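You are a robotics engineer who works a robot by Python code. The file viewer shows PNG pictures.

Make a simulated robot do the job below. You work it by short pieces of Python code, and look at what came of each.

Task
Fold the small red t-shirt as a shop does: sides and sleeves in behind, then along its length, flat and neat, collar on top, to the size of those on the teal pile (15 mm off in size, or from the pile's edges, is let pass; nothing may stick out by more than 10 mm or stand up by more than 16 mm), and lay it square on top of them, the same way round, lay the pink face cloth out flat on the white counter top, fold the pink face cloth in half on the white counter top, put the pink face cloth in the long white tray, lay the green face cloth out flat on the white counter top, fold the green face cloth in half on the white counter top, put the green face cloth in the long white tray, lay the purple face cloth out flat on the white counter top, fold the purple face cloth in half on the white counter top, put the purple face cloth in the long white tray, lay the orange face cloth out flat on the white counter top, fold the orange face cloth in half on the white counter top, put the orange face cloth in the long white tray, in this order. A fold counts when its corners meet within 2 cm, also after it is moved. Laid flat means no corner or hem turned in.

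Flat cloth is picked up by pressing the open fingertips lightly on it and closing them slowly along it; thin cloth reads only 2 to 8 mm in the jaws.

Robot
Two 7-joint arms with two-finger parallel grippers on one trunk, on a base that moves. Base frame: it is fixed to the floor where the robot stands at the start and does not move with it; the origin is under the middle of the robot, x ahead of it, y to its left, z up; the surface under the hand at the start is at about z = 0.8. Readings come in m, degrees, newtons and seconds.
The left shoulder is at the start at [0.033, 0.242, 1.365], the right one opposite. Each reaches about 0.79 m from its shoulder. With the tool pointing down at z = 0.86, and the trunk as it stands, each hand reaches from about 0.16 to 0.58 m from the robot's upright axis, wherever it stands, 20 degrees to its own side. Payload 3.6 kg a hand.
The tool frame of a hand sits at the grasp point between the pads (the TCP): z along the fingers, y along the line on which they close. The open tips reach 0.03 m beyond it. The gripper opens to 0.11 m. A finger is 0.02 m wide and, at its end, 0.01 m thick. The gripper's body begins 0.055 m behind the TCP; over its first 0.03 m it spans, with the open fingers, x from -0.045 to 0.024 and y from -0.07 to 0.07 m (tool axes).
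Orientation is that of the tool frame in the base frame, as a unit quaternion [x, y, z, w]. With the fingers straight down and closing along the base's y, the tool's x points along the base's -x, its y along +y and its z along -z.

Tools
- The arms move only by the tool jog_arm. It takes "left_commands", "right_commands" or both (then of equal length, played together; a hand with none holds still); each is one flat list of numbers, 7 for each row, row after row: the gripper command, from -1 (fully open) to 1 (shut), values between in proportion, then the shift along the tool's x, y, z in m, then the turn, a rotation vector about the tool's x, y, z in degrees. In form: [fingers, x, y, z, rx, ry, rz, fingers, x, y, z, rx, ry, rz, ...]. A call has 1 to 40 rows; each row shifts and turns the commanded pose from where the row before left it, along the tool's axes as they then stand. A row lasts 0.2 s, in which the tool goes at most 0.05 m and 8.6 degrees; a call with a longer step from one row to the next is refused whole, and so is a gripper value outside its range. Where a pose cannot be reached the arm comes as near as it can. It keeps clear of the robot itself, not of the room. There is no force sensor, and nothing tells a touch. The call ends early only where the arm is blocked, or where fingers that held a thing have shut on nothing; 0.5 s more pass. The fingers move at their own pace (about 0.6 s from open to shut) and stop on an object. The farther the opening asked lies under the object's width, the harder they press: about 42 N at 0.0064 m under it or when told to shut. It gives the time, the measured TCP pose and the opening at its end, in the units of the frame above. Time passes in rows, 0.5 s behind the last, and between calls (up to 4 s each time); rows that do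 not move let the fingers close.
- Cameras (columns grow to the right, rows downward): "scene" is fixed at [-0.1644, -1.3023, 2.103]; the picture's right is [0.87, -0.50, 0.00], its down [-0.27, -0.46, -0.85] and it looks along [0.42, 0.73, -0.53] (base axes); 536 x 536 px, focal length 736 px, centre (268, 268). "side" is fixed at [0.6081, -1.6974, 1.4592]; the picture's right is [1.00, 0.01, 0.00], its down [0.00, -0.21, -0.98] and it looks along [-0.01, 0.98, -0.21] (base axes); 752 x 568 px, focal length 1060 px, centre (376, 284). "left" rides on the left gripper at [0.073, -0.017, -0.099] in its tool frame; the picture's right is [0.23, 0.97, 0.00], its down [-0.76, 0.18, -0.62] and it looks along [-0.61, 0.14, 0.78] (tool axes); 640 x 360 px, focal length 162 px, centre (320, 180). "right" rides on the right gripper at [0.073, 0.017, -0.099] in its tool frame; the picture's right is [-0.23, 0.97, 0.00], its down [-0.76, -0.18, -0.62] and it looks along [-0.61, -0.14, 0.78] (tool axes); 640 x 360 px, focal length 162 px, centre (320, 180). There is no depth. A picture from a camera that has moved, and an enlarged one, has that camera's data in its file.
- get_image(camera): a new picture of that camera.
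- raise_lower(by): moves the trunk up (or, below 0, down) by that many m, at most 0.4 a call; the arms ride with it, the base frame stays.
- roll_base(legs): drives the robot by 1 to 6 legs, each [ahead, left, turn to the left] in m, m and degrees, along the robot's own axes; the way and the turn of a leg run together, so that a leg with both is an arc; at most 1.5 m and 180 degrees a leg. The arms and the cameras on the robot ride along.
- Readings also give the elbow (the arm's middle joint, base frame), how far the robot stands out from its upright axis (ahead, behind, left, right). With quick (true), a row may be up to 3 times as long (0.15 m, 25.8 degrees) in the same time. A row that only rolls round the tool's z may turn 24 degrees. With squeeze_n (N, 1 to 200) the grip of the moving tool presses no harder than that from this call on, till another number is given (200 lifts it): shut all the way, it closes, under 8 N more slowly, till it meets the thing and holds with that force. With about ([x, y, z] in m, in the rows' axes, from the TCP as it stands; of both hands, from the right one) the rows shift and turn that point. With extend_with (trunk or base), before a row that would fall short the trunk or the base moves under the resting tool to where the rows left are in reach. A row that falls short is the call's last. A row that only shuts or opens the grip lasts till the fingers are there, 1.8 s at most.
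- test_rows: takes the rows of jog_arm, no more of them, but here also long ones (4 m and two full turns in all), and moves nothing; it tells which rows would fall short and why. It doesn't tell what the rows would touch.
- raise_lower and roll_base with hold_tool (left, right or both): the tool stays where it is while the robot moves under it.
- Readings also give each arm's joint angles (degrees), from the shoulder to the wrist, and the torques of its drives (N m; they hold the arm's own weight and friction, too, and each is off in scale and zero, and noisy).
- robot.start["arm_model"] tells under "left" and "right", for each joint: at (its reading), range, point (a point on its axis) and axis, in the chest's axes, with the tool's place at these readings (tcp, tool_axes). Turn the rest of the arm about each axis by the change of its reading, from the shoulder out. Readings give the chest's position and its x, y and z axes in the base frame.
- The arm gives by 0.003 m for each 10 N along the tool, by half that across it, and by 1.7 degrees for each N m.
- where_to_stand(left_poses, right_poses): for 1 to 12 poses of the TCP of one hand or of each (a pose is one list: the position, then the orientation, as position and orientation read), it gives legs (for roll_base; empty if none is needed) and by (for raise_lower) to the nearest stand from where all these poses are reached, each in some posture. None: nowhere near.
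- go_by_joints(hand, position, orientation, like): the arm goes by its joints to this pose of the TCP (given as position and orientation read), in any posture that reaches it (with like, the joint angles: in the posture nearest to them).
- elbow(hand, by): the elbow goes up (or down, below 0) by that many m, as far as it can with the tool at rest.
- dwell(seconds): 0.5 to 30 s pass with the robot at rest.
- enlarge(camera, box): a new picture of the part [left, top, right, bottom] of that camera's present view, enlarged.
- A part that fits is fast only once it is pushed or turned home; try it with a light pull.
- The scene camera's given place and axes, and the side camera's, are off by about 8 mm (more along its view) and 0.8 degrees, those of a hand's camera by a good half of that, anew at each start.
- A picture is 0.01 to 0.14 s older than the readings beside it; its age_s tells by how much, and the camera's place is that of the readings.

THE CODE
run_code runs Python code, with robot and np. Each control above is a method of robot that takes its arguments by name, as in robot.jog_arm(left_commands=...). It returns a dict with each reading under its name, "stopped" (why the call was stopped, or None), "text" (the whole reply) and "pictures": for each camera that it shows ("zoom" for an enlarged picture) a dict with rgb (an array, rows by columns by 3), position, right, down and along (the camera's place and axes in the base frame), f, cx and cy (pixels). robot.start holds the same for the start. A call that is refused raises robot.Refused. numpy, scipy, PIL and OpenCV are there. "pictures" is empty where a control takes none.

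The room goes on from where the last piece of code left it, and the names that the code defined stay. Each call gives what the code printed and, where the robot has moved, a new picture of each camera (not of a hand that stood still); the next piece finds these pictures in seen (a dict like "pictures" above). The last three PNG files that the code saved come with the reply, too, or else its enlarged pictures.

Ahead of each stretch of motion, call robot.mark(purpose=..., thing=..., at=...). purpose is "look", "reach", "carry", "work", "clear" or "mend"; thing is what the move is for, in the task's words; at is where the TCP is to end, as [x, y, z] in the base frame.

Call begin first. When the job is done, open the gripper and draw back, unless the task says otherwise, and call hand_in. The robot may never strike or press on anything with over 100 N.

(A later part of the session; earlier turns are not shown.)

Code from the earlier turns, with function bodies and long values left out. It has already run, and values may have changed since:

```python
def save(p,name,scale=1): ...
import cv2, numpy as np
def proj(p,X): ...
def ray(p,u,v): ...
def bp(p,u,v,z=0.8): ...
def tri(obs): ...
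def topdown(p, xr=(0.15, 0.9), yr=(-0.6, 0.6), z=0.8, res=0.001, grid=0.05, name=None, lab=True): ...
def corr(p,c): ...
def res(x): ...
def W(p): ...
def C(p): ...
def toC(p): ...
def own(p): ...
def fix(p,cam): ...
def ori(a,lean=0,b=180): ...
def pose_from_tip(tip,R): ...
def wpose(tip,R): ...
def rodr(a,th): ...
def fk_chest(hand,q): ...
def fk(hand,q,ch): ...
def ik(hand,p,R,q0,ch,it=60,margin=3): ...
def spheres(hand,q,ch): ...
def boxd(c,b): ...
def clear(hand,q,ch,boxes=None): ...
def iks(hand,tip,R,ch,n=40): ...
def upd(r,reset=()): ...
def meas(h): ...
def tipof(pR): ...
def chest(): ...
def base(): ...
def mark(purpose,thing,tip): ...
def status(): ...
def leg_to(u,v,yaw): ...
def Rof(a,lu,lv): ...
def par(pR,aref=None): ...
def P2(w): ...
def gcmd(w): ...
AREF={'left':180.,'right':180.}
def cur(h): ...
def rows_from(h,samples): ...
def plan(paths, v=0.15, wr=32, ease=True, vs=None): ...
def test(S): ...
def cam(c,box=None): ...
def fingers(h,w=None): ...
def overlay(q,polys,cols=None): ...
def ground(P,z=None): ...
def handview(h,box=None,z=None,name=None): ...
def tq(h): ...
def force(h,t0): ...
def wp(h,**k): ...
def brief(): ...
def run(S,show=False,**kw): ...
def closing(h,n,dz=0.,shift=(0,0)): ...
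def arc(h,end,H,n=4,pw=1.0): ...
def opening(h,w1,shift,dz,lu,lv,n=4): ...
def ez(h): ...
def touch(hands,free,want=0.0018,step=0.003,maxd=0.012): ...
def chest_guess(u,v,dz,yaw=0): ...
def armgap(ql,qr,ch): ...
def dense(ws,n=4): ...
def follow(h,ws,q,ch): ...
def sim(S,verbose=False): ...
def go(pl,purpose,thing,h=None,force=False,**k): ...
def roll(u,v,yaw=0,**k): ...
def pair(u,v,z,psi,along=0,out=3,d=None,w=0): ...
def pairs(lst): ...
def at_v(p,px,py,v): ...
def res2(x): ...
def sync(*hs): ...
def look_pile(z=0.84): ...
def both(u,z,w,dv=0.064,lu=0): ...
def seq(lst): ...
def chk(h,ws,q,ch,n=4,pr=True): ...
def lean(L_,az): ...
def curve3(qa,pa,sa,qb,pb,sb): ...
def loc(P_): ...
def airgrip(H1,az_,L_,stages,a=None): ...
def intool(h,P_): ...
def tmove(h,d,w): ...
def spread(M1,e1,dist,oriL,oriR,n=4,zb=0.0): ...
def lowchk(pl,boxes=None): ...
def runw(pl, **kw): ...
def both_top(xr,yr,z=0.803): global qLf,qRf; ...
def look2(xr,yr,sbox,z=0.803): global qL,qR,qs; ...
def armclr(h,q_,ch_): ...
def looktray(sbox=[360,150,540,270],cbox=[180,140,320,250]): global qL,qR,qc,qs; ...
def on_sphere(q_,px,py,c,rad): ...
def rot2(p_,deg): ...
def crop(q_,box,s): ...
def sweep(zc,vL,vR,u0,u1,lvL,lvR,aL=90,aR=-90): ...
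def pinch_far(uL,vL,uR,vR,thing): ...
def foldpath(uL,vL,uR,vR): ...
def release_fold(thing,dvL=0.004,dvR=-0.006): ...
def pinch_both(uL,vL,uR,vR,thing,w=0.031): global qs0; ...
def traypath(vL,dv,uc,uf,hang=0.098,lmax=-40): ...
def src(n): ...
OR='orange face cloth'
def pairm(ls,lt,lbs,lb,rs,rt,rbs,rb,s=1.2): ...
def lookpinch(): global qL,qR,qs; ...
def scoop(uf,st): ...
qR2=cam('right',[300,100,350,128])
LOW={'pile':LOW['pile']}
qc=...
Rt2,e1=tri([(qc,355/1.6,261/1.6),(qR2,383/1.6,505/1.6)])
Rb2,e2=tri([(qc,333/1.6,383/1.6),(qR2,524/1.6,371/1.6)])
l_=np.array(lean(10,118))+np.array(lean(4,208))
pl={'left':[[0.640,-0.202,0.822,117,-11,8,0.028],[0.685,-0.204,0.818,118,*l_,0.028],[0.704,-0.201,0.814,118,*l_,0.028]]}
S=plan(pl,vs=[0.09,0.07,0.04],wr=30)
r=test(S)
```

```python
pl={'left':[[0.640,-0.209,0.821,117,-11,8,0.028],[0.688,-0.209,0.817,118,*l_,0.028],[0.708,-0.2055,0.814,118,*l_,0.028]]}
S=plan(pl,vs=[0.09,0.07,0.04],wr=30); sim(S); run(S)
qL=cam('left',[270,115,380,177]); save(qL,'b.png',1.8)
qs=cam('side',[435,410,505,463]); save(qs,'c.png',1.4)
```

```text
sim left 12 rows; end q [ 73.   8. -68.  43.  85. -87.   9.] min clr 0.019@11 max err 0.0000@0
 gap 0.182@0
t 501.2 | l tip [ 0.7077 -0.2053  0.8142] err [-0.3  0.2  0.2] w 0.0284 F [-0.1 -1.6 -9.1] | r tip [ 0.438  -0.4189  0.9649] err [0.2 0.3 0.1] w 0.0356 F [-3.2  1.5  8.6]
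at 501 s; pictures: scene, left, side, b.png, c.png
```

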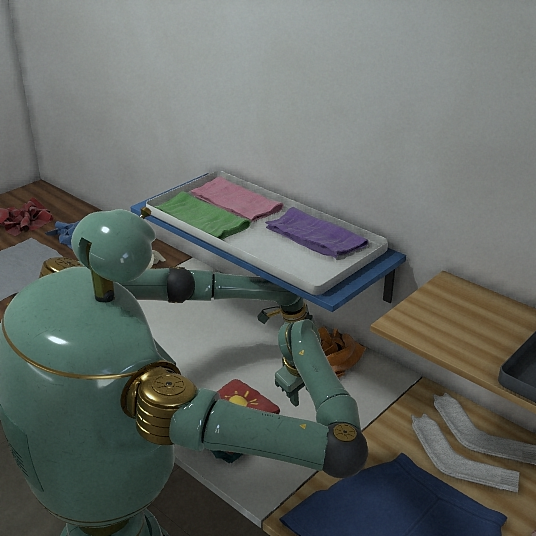

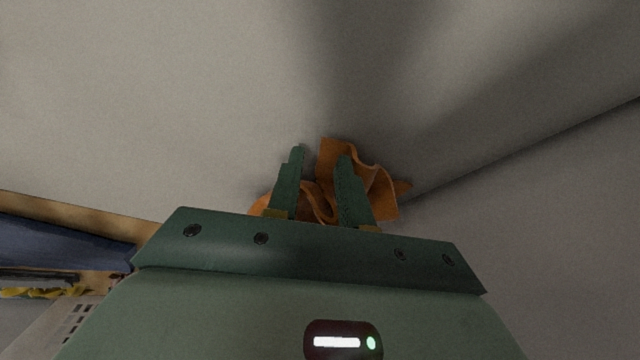

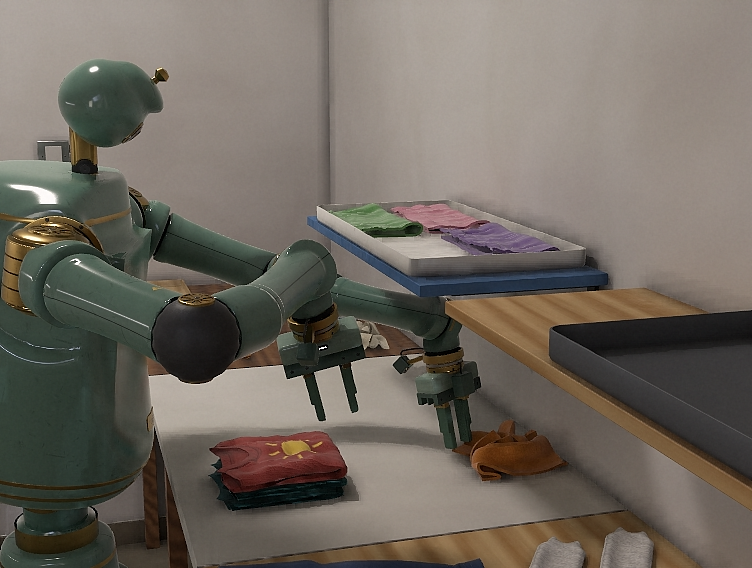

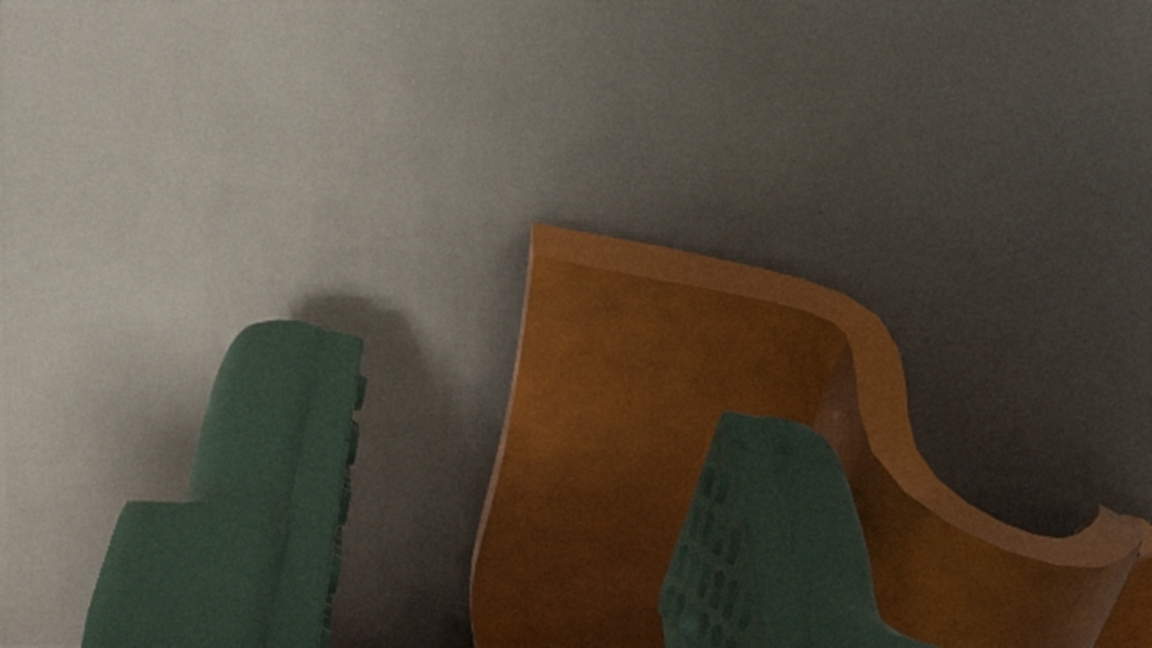

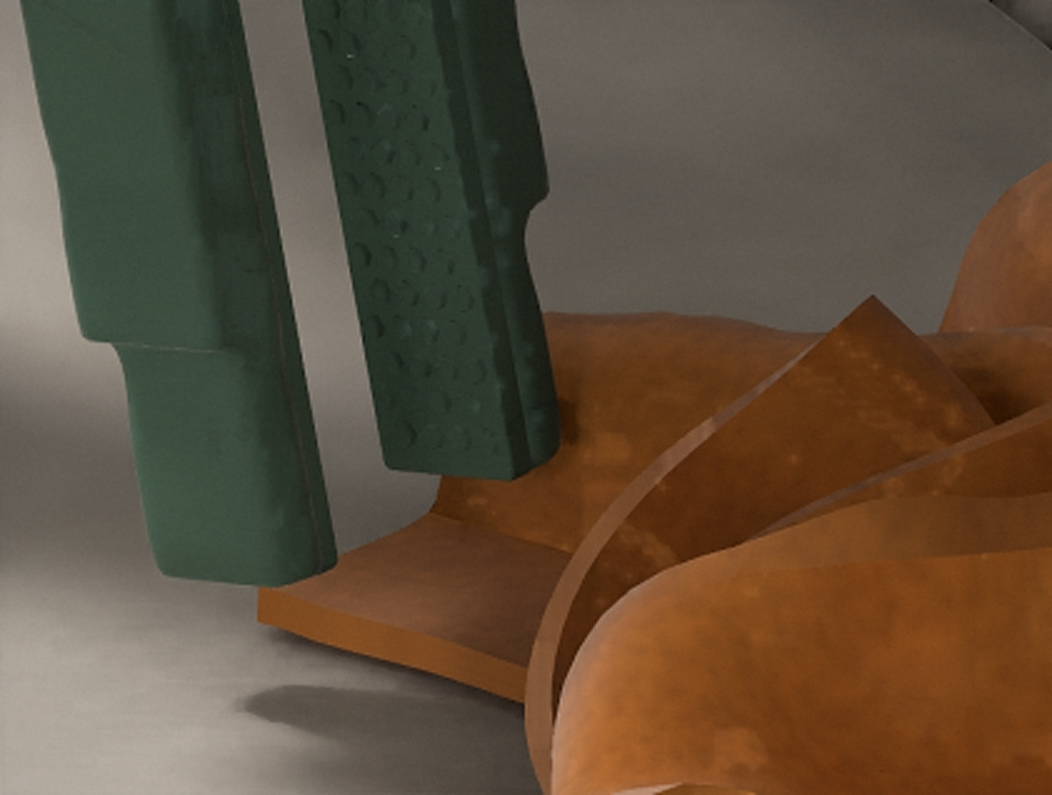

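```python
for n,(a_,b_) in {'A':((533,242),(258,606)),'bend':((845,340),(433,513))}.items():
    X,e=tri([(qL,a_[0]/1.8,a_[1]/1.8),(qs,b_[0]/1.4,b_[1]/1.4)]); print(n,np.round(X,4),e,intool('left',X))
for p_ in [(533,242),(510,400),(478,570),(700,272),(850,310)]:
    X=bp(qL,p_[0]/1.8,p_[1]/1.8,0.802); print(p_,np.round(X,4),intool('left',X))
for n,t in {'far tip -x':[-0.01,0.0142,0],'far tip +x':[0.01,0.0142,0],'near tip -x':[-0.01,-0.0142,0],'near tip +x':[0.01,-0.0142,0]}.items():
    P_=tmove('left',t,0)[:3]; print(n,np.round(P_,4),'side',np.round(proj(qs,P_)*1.4),'left',np.round(proj(qL,P_)*1.8))
```

```text
A [ 0.7014 -0.1936  0.7992] [np.float64(0.0005), np.float64(0.0005)] [ 0.016  -0.0012  0.0121]
bend [ 0.7272 -0.1816  0.8034] [np.float64(0.0004), np.float64(0.0004)] [0.0139 0.0274 0.0103]
(533, 242) [ 0.7005 -0.1924  0.802 ] [ 0.0169 -0.0012  0.0091]
(510, 400) [ 0.7101 -0.2066  0.802 ] [0.0002 0.0005 0.0122]
(478, 570) [ 0.7221 -0.2255  0.802 ] [-0.0218  0.002   0.0162]
(700, 272) [ 0.7135 -0.1855  0.802 ] [0.017  0.0135 0.0102]
(850, 310) [ 0.7266 -0.1799  0.802 ] [0.0159 0.0276 0.0114]
far tip -x [ 0.725  -0.2075  0.8167] side [504. 480.] left [632. 593.]
far tip +x [ 0.7159 -0.19    0.8133] side [372. 465.] left [694. 403.]
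near tip -x [ 0.7001 -0.221   0.8147] side [340. 560.] left [321. 535.]
near tip +x [ 0.691  -0.2035  0.8113] side [209. 544.] left [358. 335.]
at 501 s; pictures: none, as the robot has not moved
```

```python
w1=tmove('left',[0.003,0.0045,0.006],0.028); w2=tmove('left',[0.004,0.006,0.0115],0.028); print(w1,w2)
S=plan({'left':[w1,w2]},vs=[0.03,0.02]); sim(S); run(S)
touch(['left'],{'left':0.0002},want=0.0014,step=0.002,maxd=0.006)
qL0=cam('left',[285,125,365,170]); qs0=cam('side',[440,425,490,463])
print(cur('left'))
save(qL0,'b.png',1.6); save(qs0,'c.png',1.2)
```

```text
[  0.7114  -0.2015   0.8079 118.      -8.2265   6.9516   0.028 ] [  0.7131  -0.2006   0.8024 118.      -8.2265   6.9516   0.028 ]
 sim left 5 rows; end q [ 73.   7. -67.  39.  83. -85.   5.] min clr 0.021@0 max err 0.0000@0
 gap 0.248@0
t 502.7 | l tip [ 0.7125 -0.1997  0.8025] err [-0.6  0.8  0. ] w 0.0284 F [-1.3  0.1 -7.2] | r tip [ 0.4379 -0.4188  0.965 ] err [0.1 0.3 0.2] w 0.0356 F [-3.7 -0.   9. ]
t 503.1 | l tip [ 0.713  -0.2001  0.801 ] err [-0.1  0.4  0.5] w 0.0284 F [-0.9 -0.1 -6.7] | r tip [ 0.4379 -0.4189  0.965 ] err [0.1 0.2 0.2] w 0.0356 F [-4.7 -1.1 10.1]
t 503.4 | l tip [ 0.7131 -0.2005  0.8002] err [0.  0.1 1.7] w 0.0284 F [-1.9  0.9 -3.5] | r tip [ 0.4376 -0.4188  0.9652] err [-0.2  0.3  0.4] w 0.0356 F [-3.6  0.2  9. ]
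[  0.7131  -0.2006   0.7984 118.      -8.2265   6.9516   0.028 ]
at 503 s; pictures: scene, left, side, b.png, c.png
```

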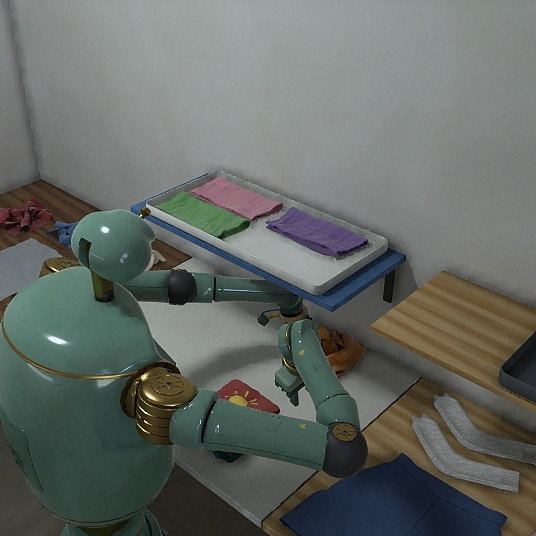

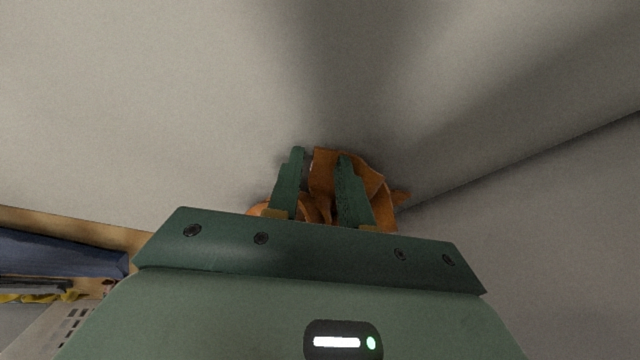

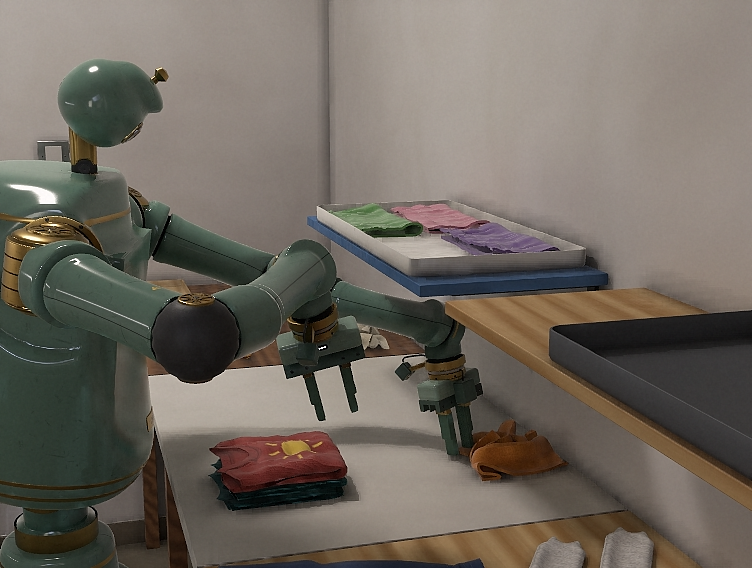

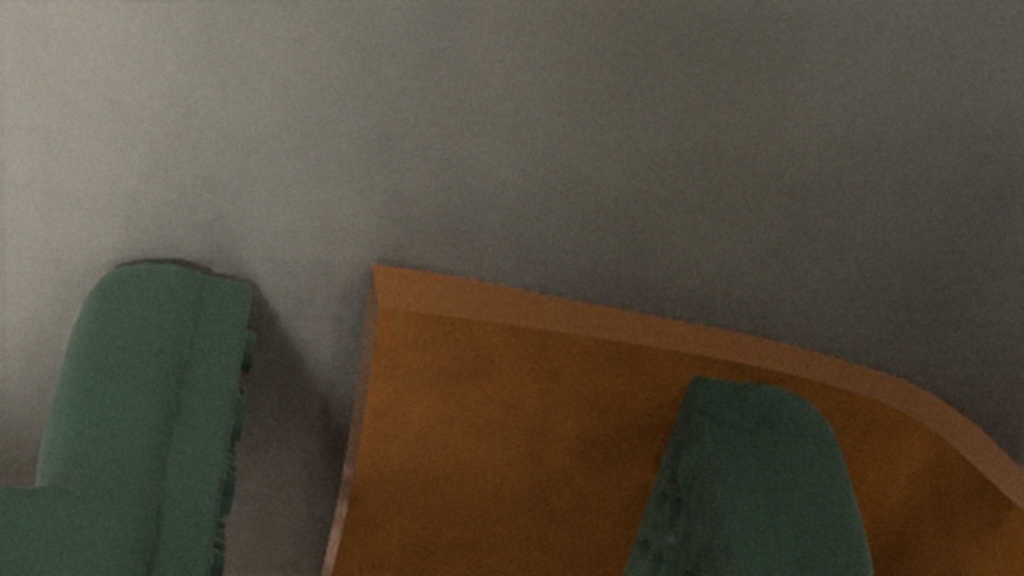

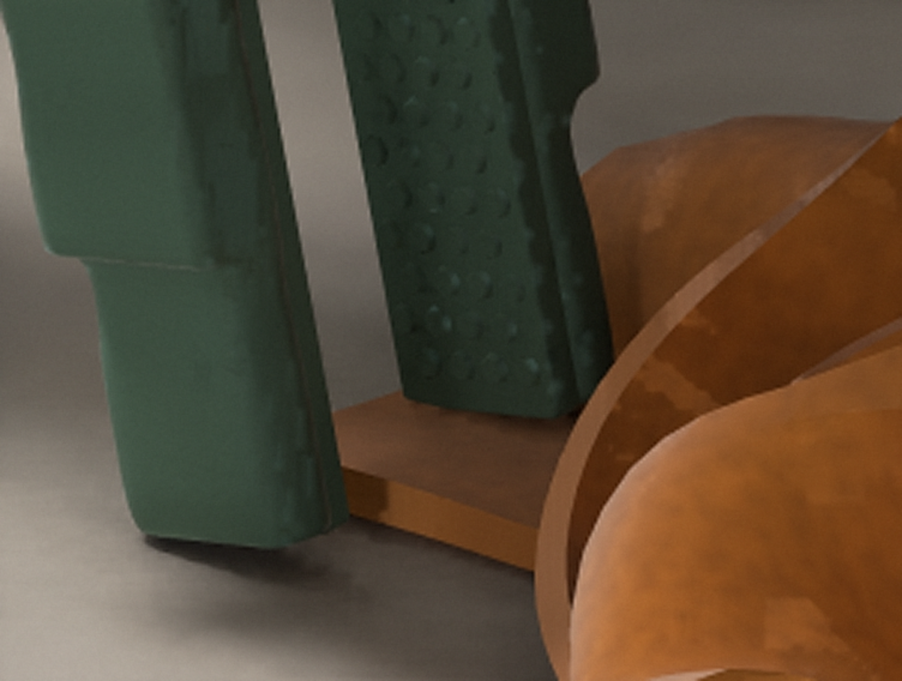

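```python
c=cur('left'); ey=np.array([np.cos(np.radians(28)),np.sin(np.radians(28))]); rows=[]
for w,L in [(0.023,5.5),(0.018,7.5),(0.013,9),(0,10),(0,10)]:
    p_=c[:2]+ey*(0.014-max(w,0.004)/2)*0.85
    rows.append([*p_,c[2]-0.0002,118,*(np.array(lean(10,118))+np.array(lean(L,208))),w])
run({'left':np.array(rows)},squeeze_n=20)
qL0=cam('left',[285,125,365,170]); qs0=cam('side',[440,425,490,463])
save(qL0,'b.png',1.6); save(qs0,'c.png',1.2)
```

```text
t 505.0 | l tip [ 0.7228 -0.1954  0.801 ] err [0.7 0.4 2.8] w 0.0022 F [-0.7 -0.8 -1.5] | r tip [ 0.4375 -0.4188  0.9652] err [-0.3  0.3  0.4] w 0.0356 F [-4.1  0.5  9.6]
at 505 s; pictures: scene, left, side, b.png, c.png
```

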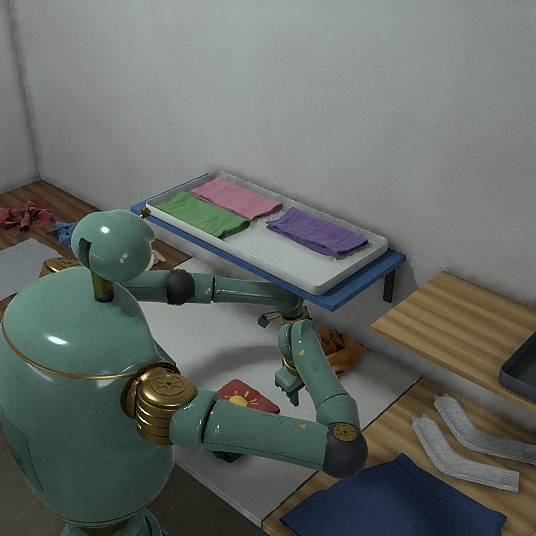

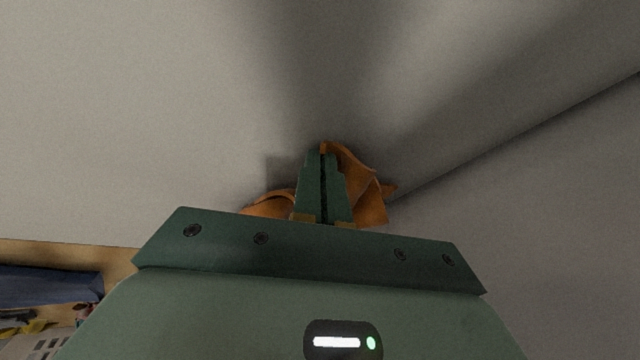

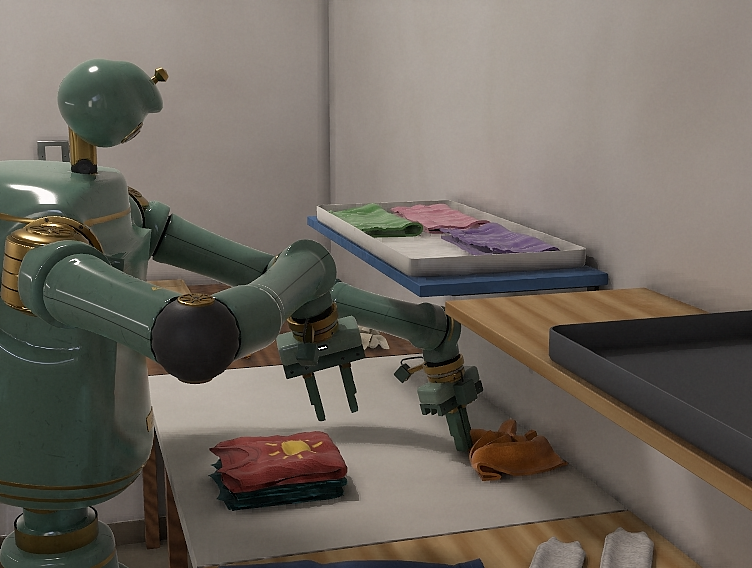

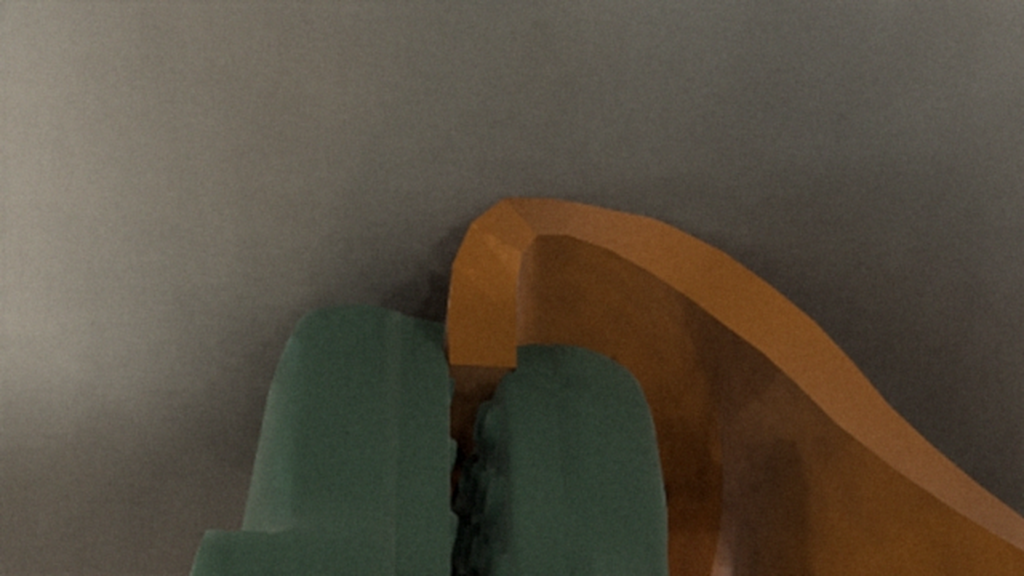

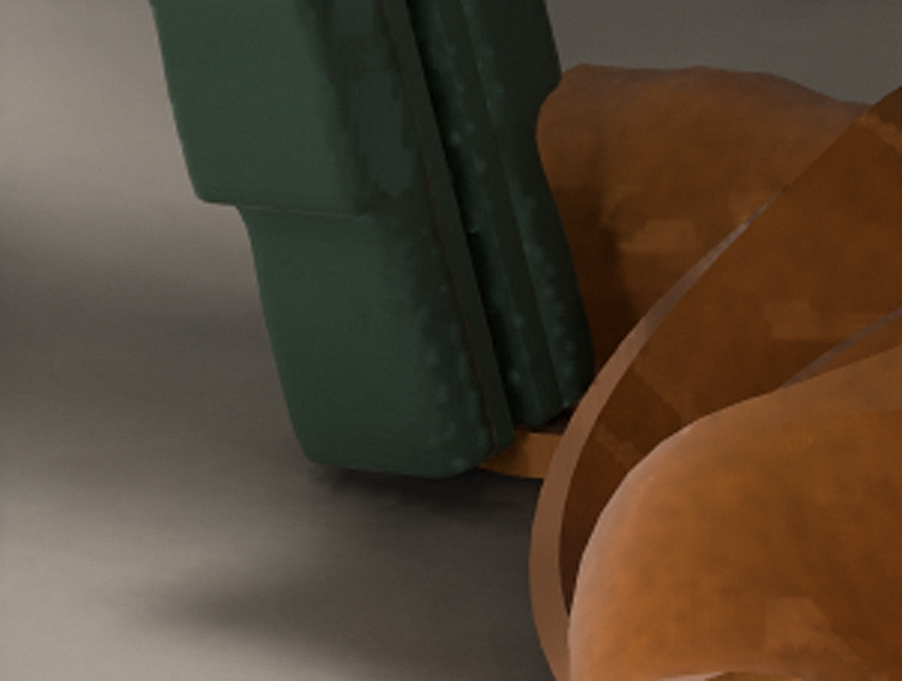

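```python
pl={'left':[[0.712,-0.180,0.814,118,-15,6,0],[0.675,-0.105,0.824,114,-18,7,0],[0.618,-0.005,0.828,108,-19,8,0],[0.545,0.080,0.828,102,-17,8,0]]}
S=plan(pl,vs=[0.04,0.10,0.13,0.12],wr=30); sim(S); r=test(S); lowchk(pl)
if 'every row' in r['text']:
    mark('work',OR,[0.345,0.27,0.807]); run(S)
    qs=cam('side',[300,350,520,490]); save(qs,'c.png',1.5)
    qc=cam('scene',[190,270,330,400]); save(qc,'a.png',1.8)
    qL=cam('left',[240,80,520,238]); save(qL,'b.png',1.8)
```

```text
sim left 18 rows; end q [ 50.  76. -68. 120.  75. -69.   3.] min clr 0.023@10 max err 0.0000@0
 gap 0.245@0
 test: every row is in reach
left low clr {'pile': 0.101}
t 509.3 | l tip [0.5442 0.0803 0.8271] err [-0.8  0.3 -0.9] w 0.0018 F [ 12.1 -12.7  -8.1] | r tip [ 0.4379 -0.4188  0.9649] err [0.1 0.3 0.1] w 0.0356 F [-3.4 -0.3  8.3]
at 509 s; pictures: scene, left, side, c.png, a.png, b.png
```

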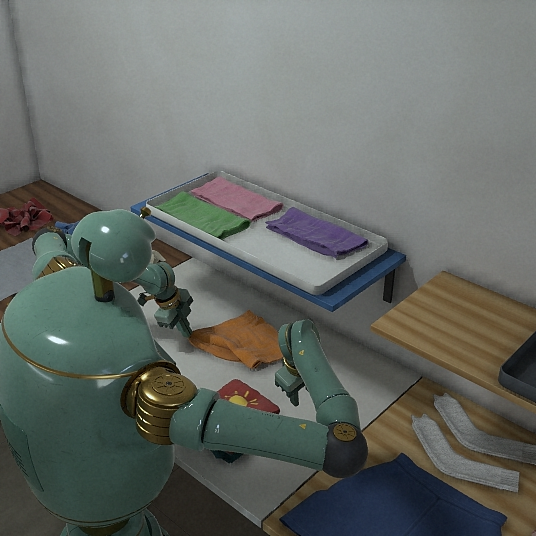

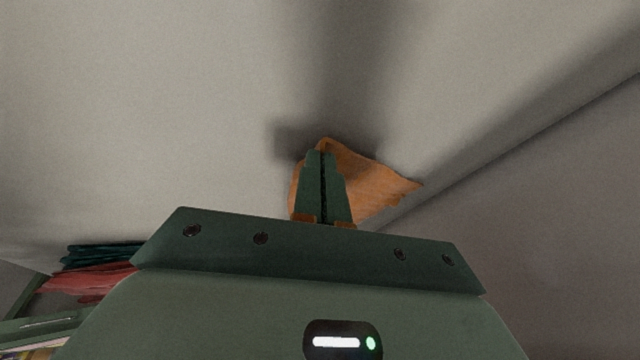

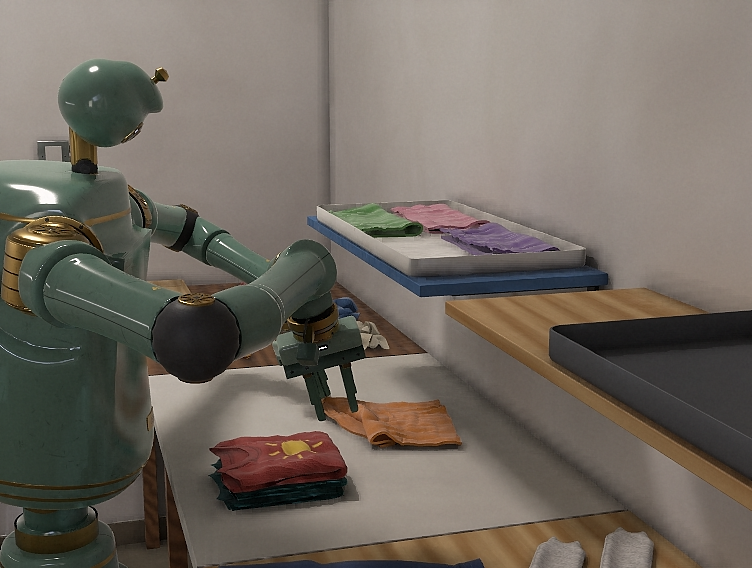

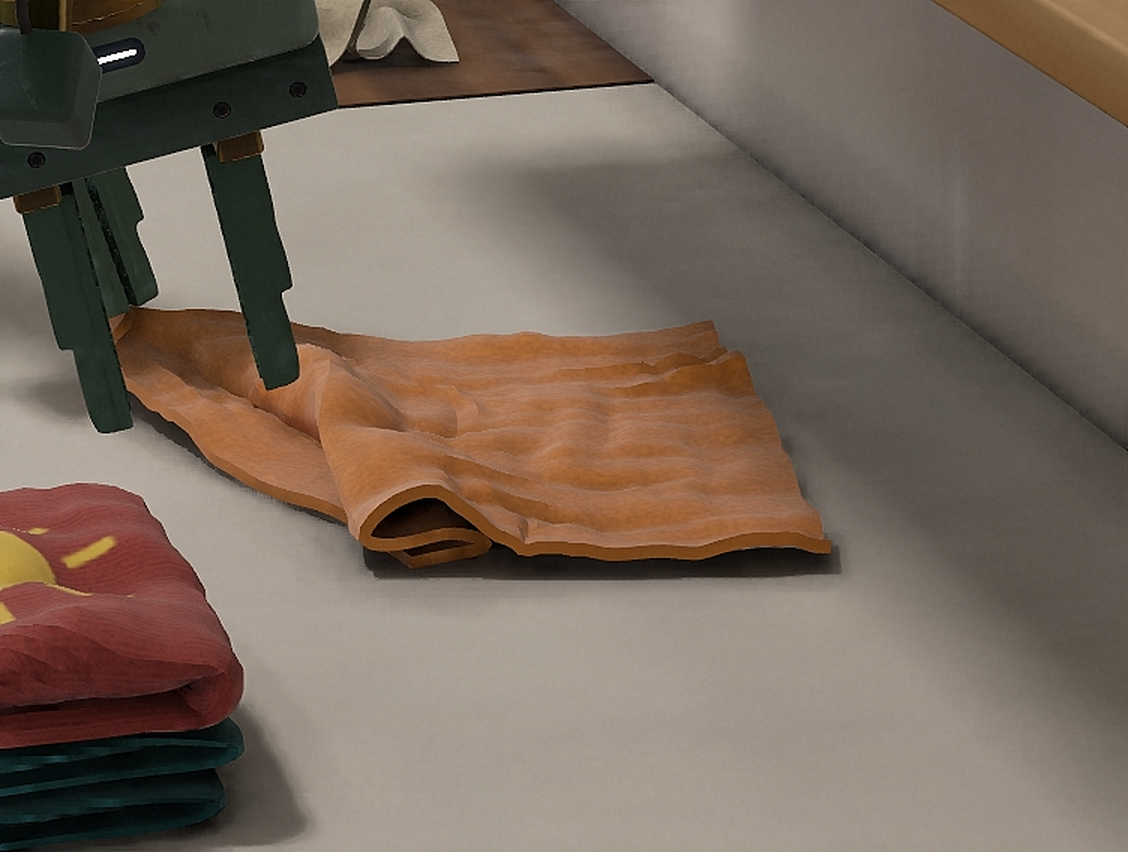

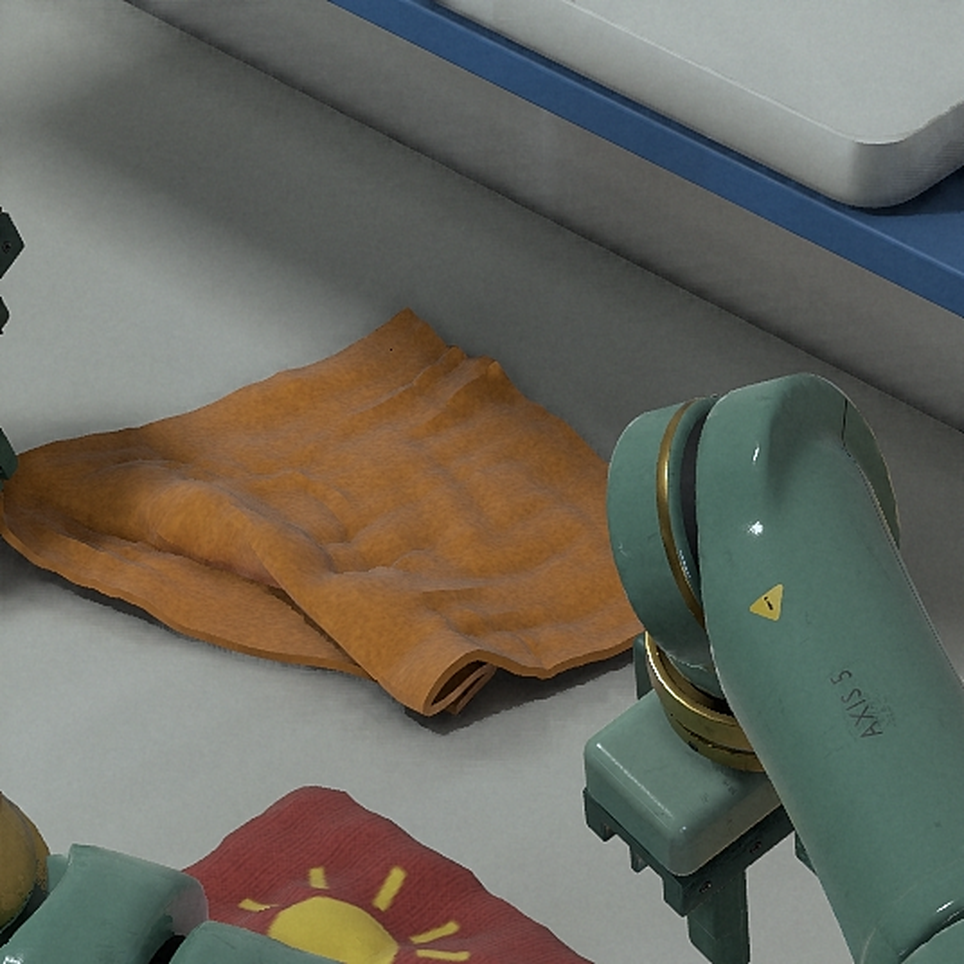

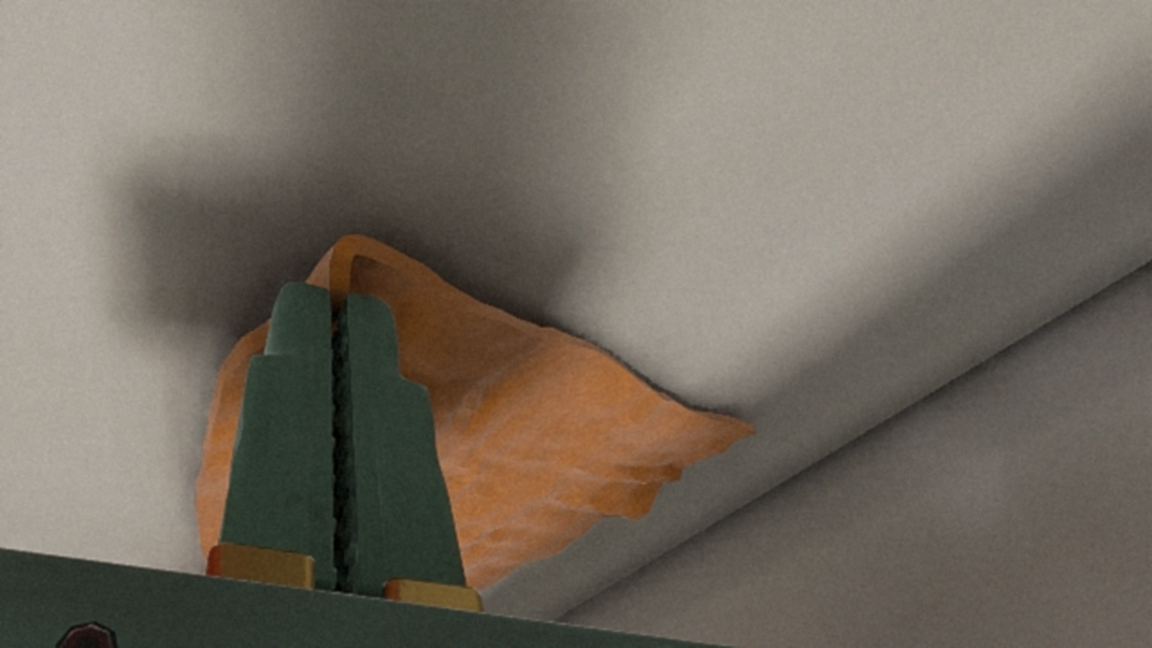

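```python
roll(-0.02,0.09,0,hold_tool='left'); AREF['right']+=13; sync('left','right'); print(cur('left'),cur('right'),AREF)
qs=cam('side',[300,360,480,480]); save(qs,'c.png',1.5)
qR=cam('right',[130,60,330,172]); save(qR,'b.png',1.8)
topdown(cam('right'),xr=(0.46,0.82),yr=(-0.2,0.16),z=0.803,res=0.0004,grid=0.02,name='a.png');
```

```text
base [-0.0185  0.0846  0.    ]
t 515.2 | l tip [0.5458 0.0771 0.8271] err [ 0.8 -2.9 -0.9] w 0.0018 F [-1.4  2.6 -3.4] | r tip [ 0.4154 -0.0754  0.9648] err [-22.4 343.7  -0. ] w 0.0356 F [-3.2  1.1  8.3]
[  0.5458   0.0771   0.8271 102.1868 -16.9985   7.993    0.    ] [  0.4154  -0.0754   0.9648 -84.7729 -11.9623 -11.9121   0.036 ] {'left': np.float64(102.0), 'right': np.float64(-85.2)}
at 515 s; pictures: scene, right, side, c.png, b.png, a.png
```

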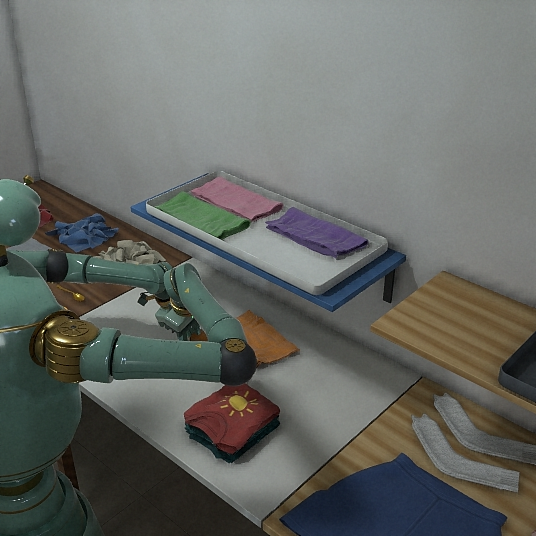

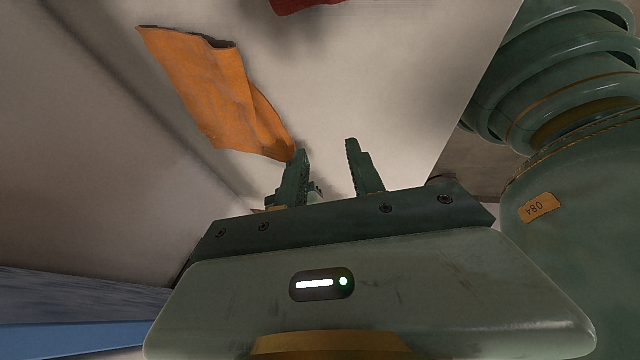

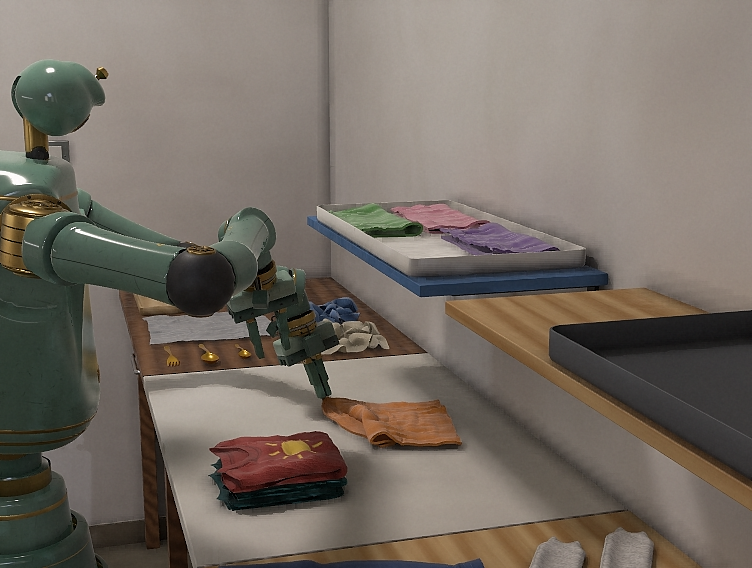

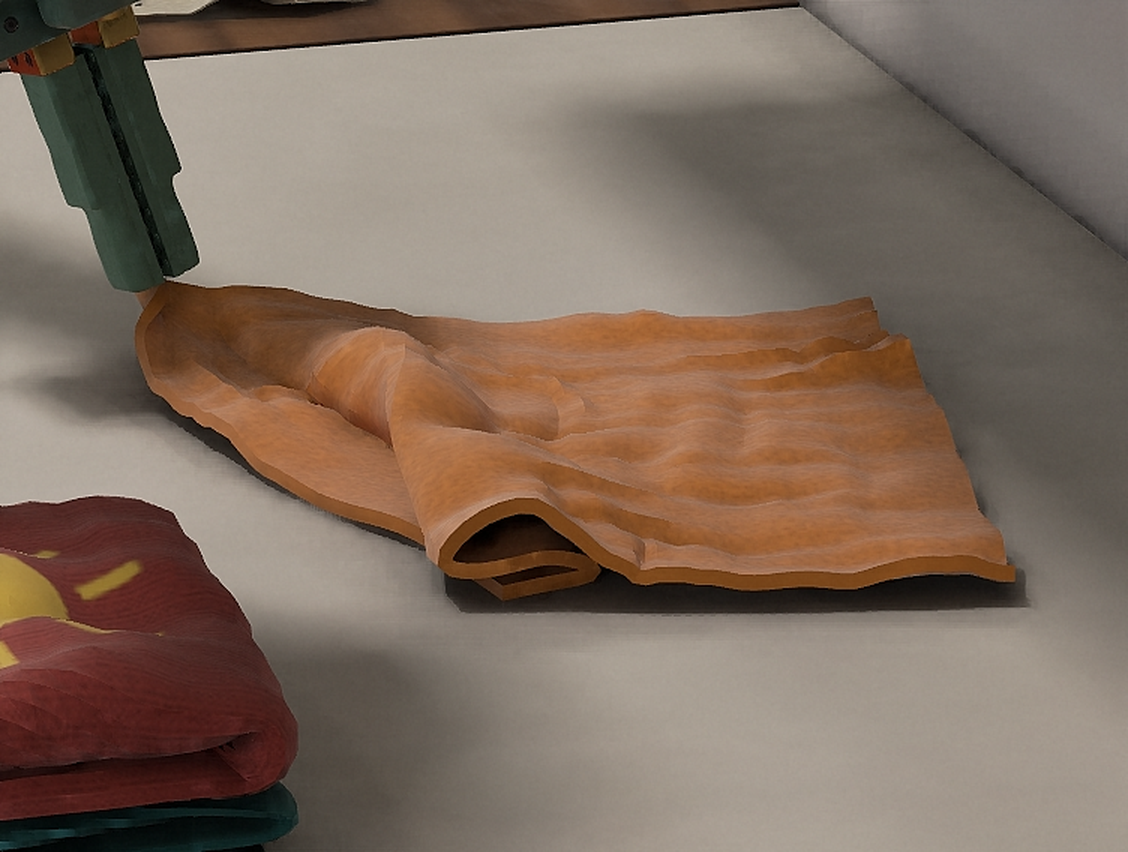

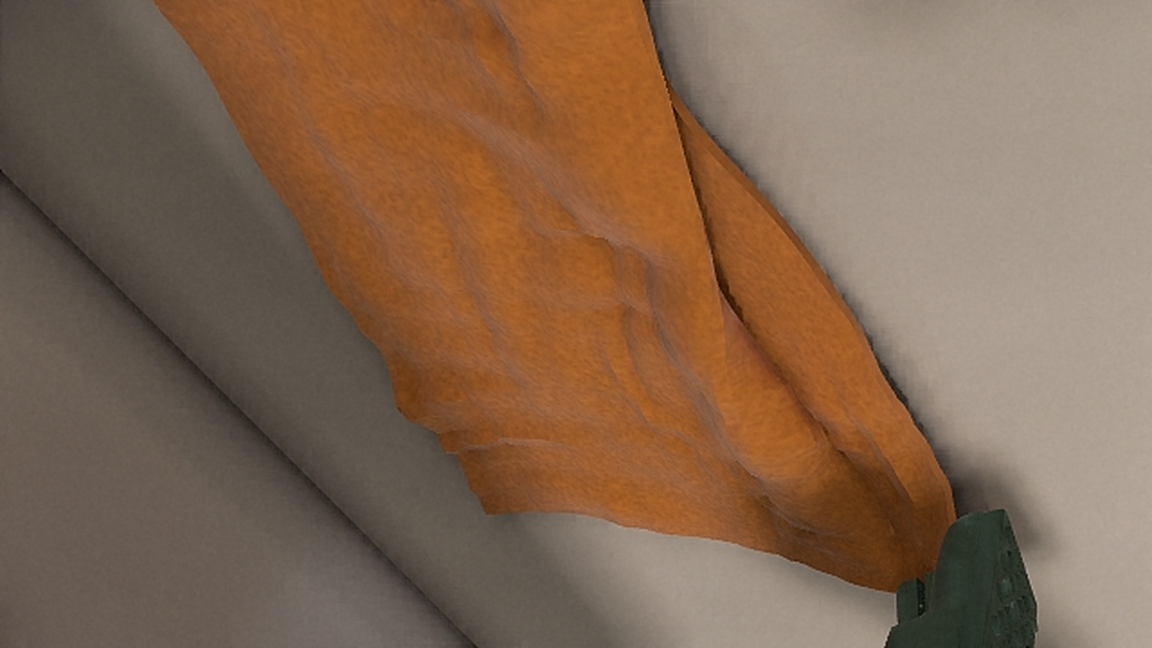

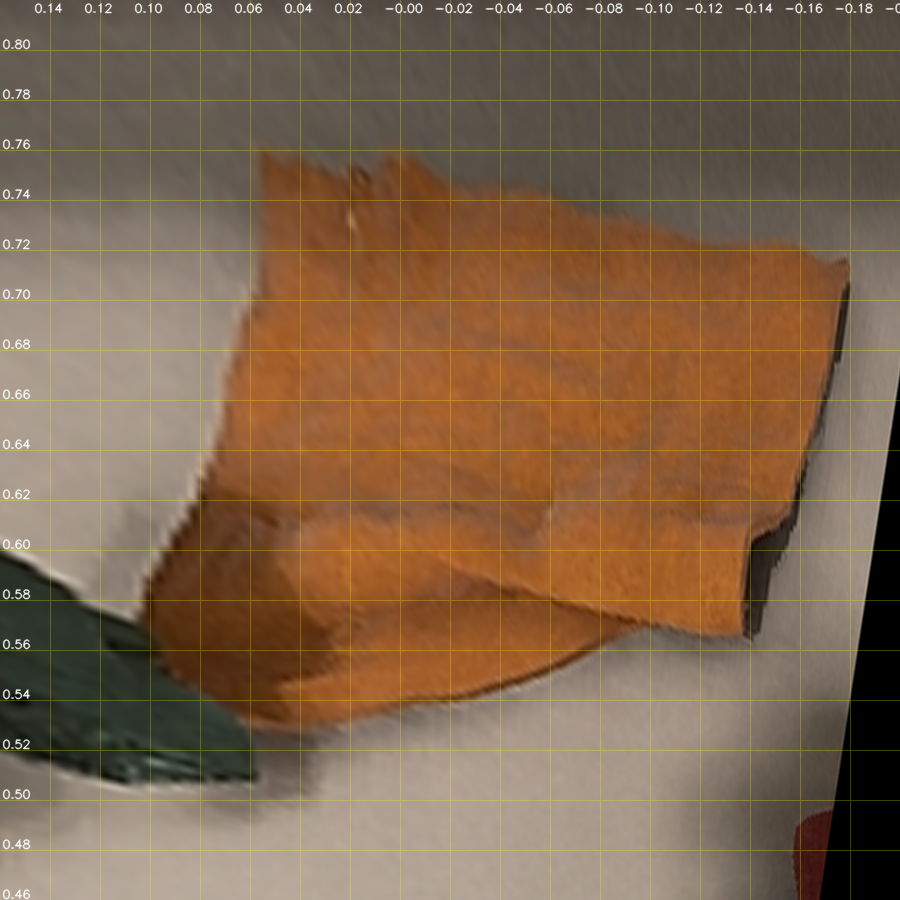

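```python
pl={'left':[[0.500,0.125,0.826,100,-16,10,0],[0.440,0.185,0.822,98,-15,12,0]],
    'right':[[0.420,-0.030,0.925,-86,-11,-11,0.032],[0.430,0.035,0.865,-87,-8,-9,0.030]]}
S=plan(pl,v=0.11,wr=30); sim(S); r=test(S); lowchk(pl)
if 'every row' in r['text']:
    mark('work',OR,pl['left'][-1][:3]); run(S)
    look2((0.36,0.70),(-0.10,0.26),[230,350,430,470])
```

```text
sim left 9 rows; end q [ 60.  37. -75. 112.  75. -90.  16.] min clr 0.066@0 max err 0.0000@0
 sim right 9 rows; end q [  80.   28.  -90.  108. -142.   92.  141.] min clr 0.107@0 max err 0.0000@0
 gap 0.098@8
 test: every row is in reach
left low clr {'pile': 0.213}
right low clr {'pile': 0.123}
t 517.4 | l tip [0.4394 0.1851 0.8219] err [-0.6  0.1 -0.1] w 0.0018 F [ 3.6 -3.3 -3.4] | r tip [0.4304 0.0351 0.865 ] err [ 0.4  0.1 -0. ] w 0.0299 F [ 0.4 -2.   2.5]
at 517 s; pictures: scene, right, left, side, b.png, c.png, a.png
```

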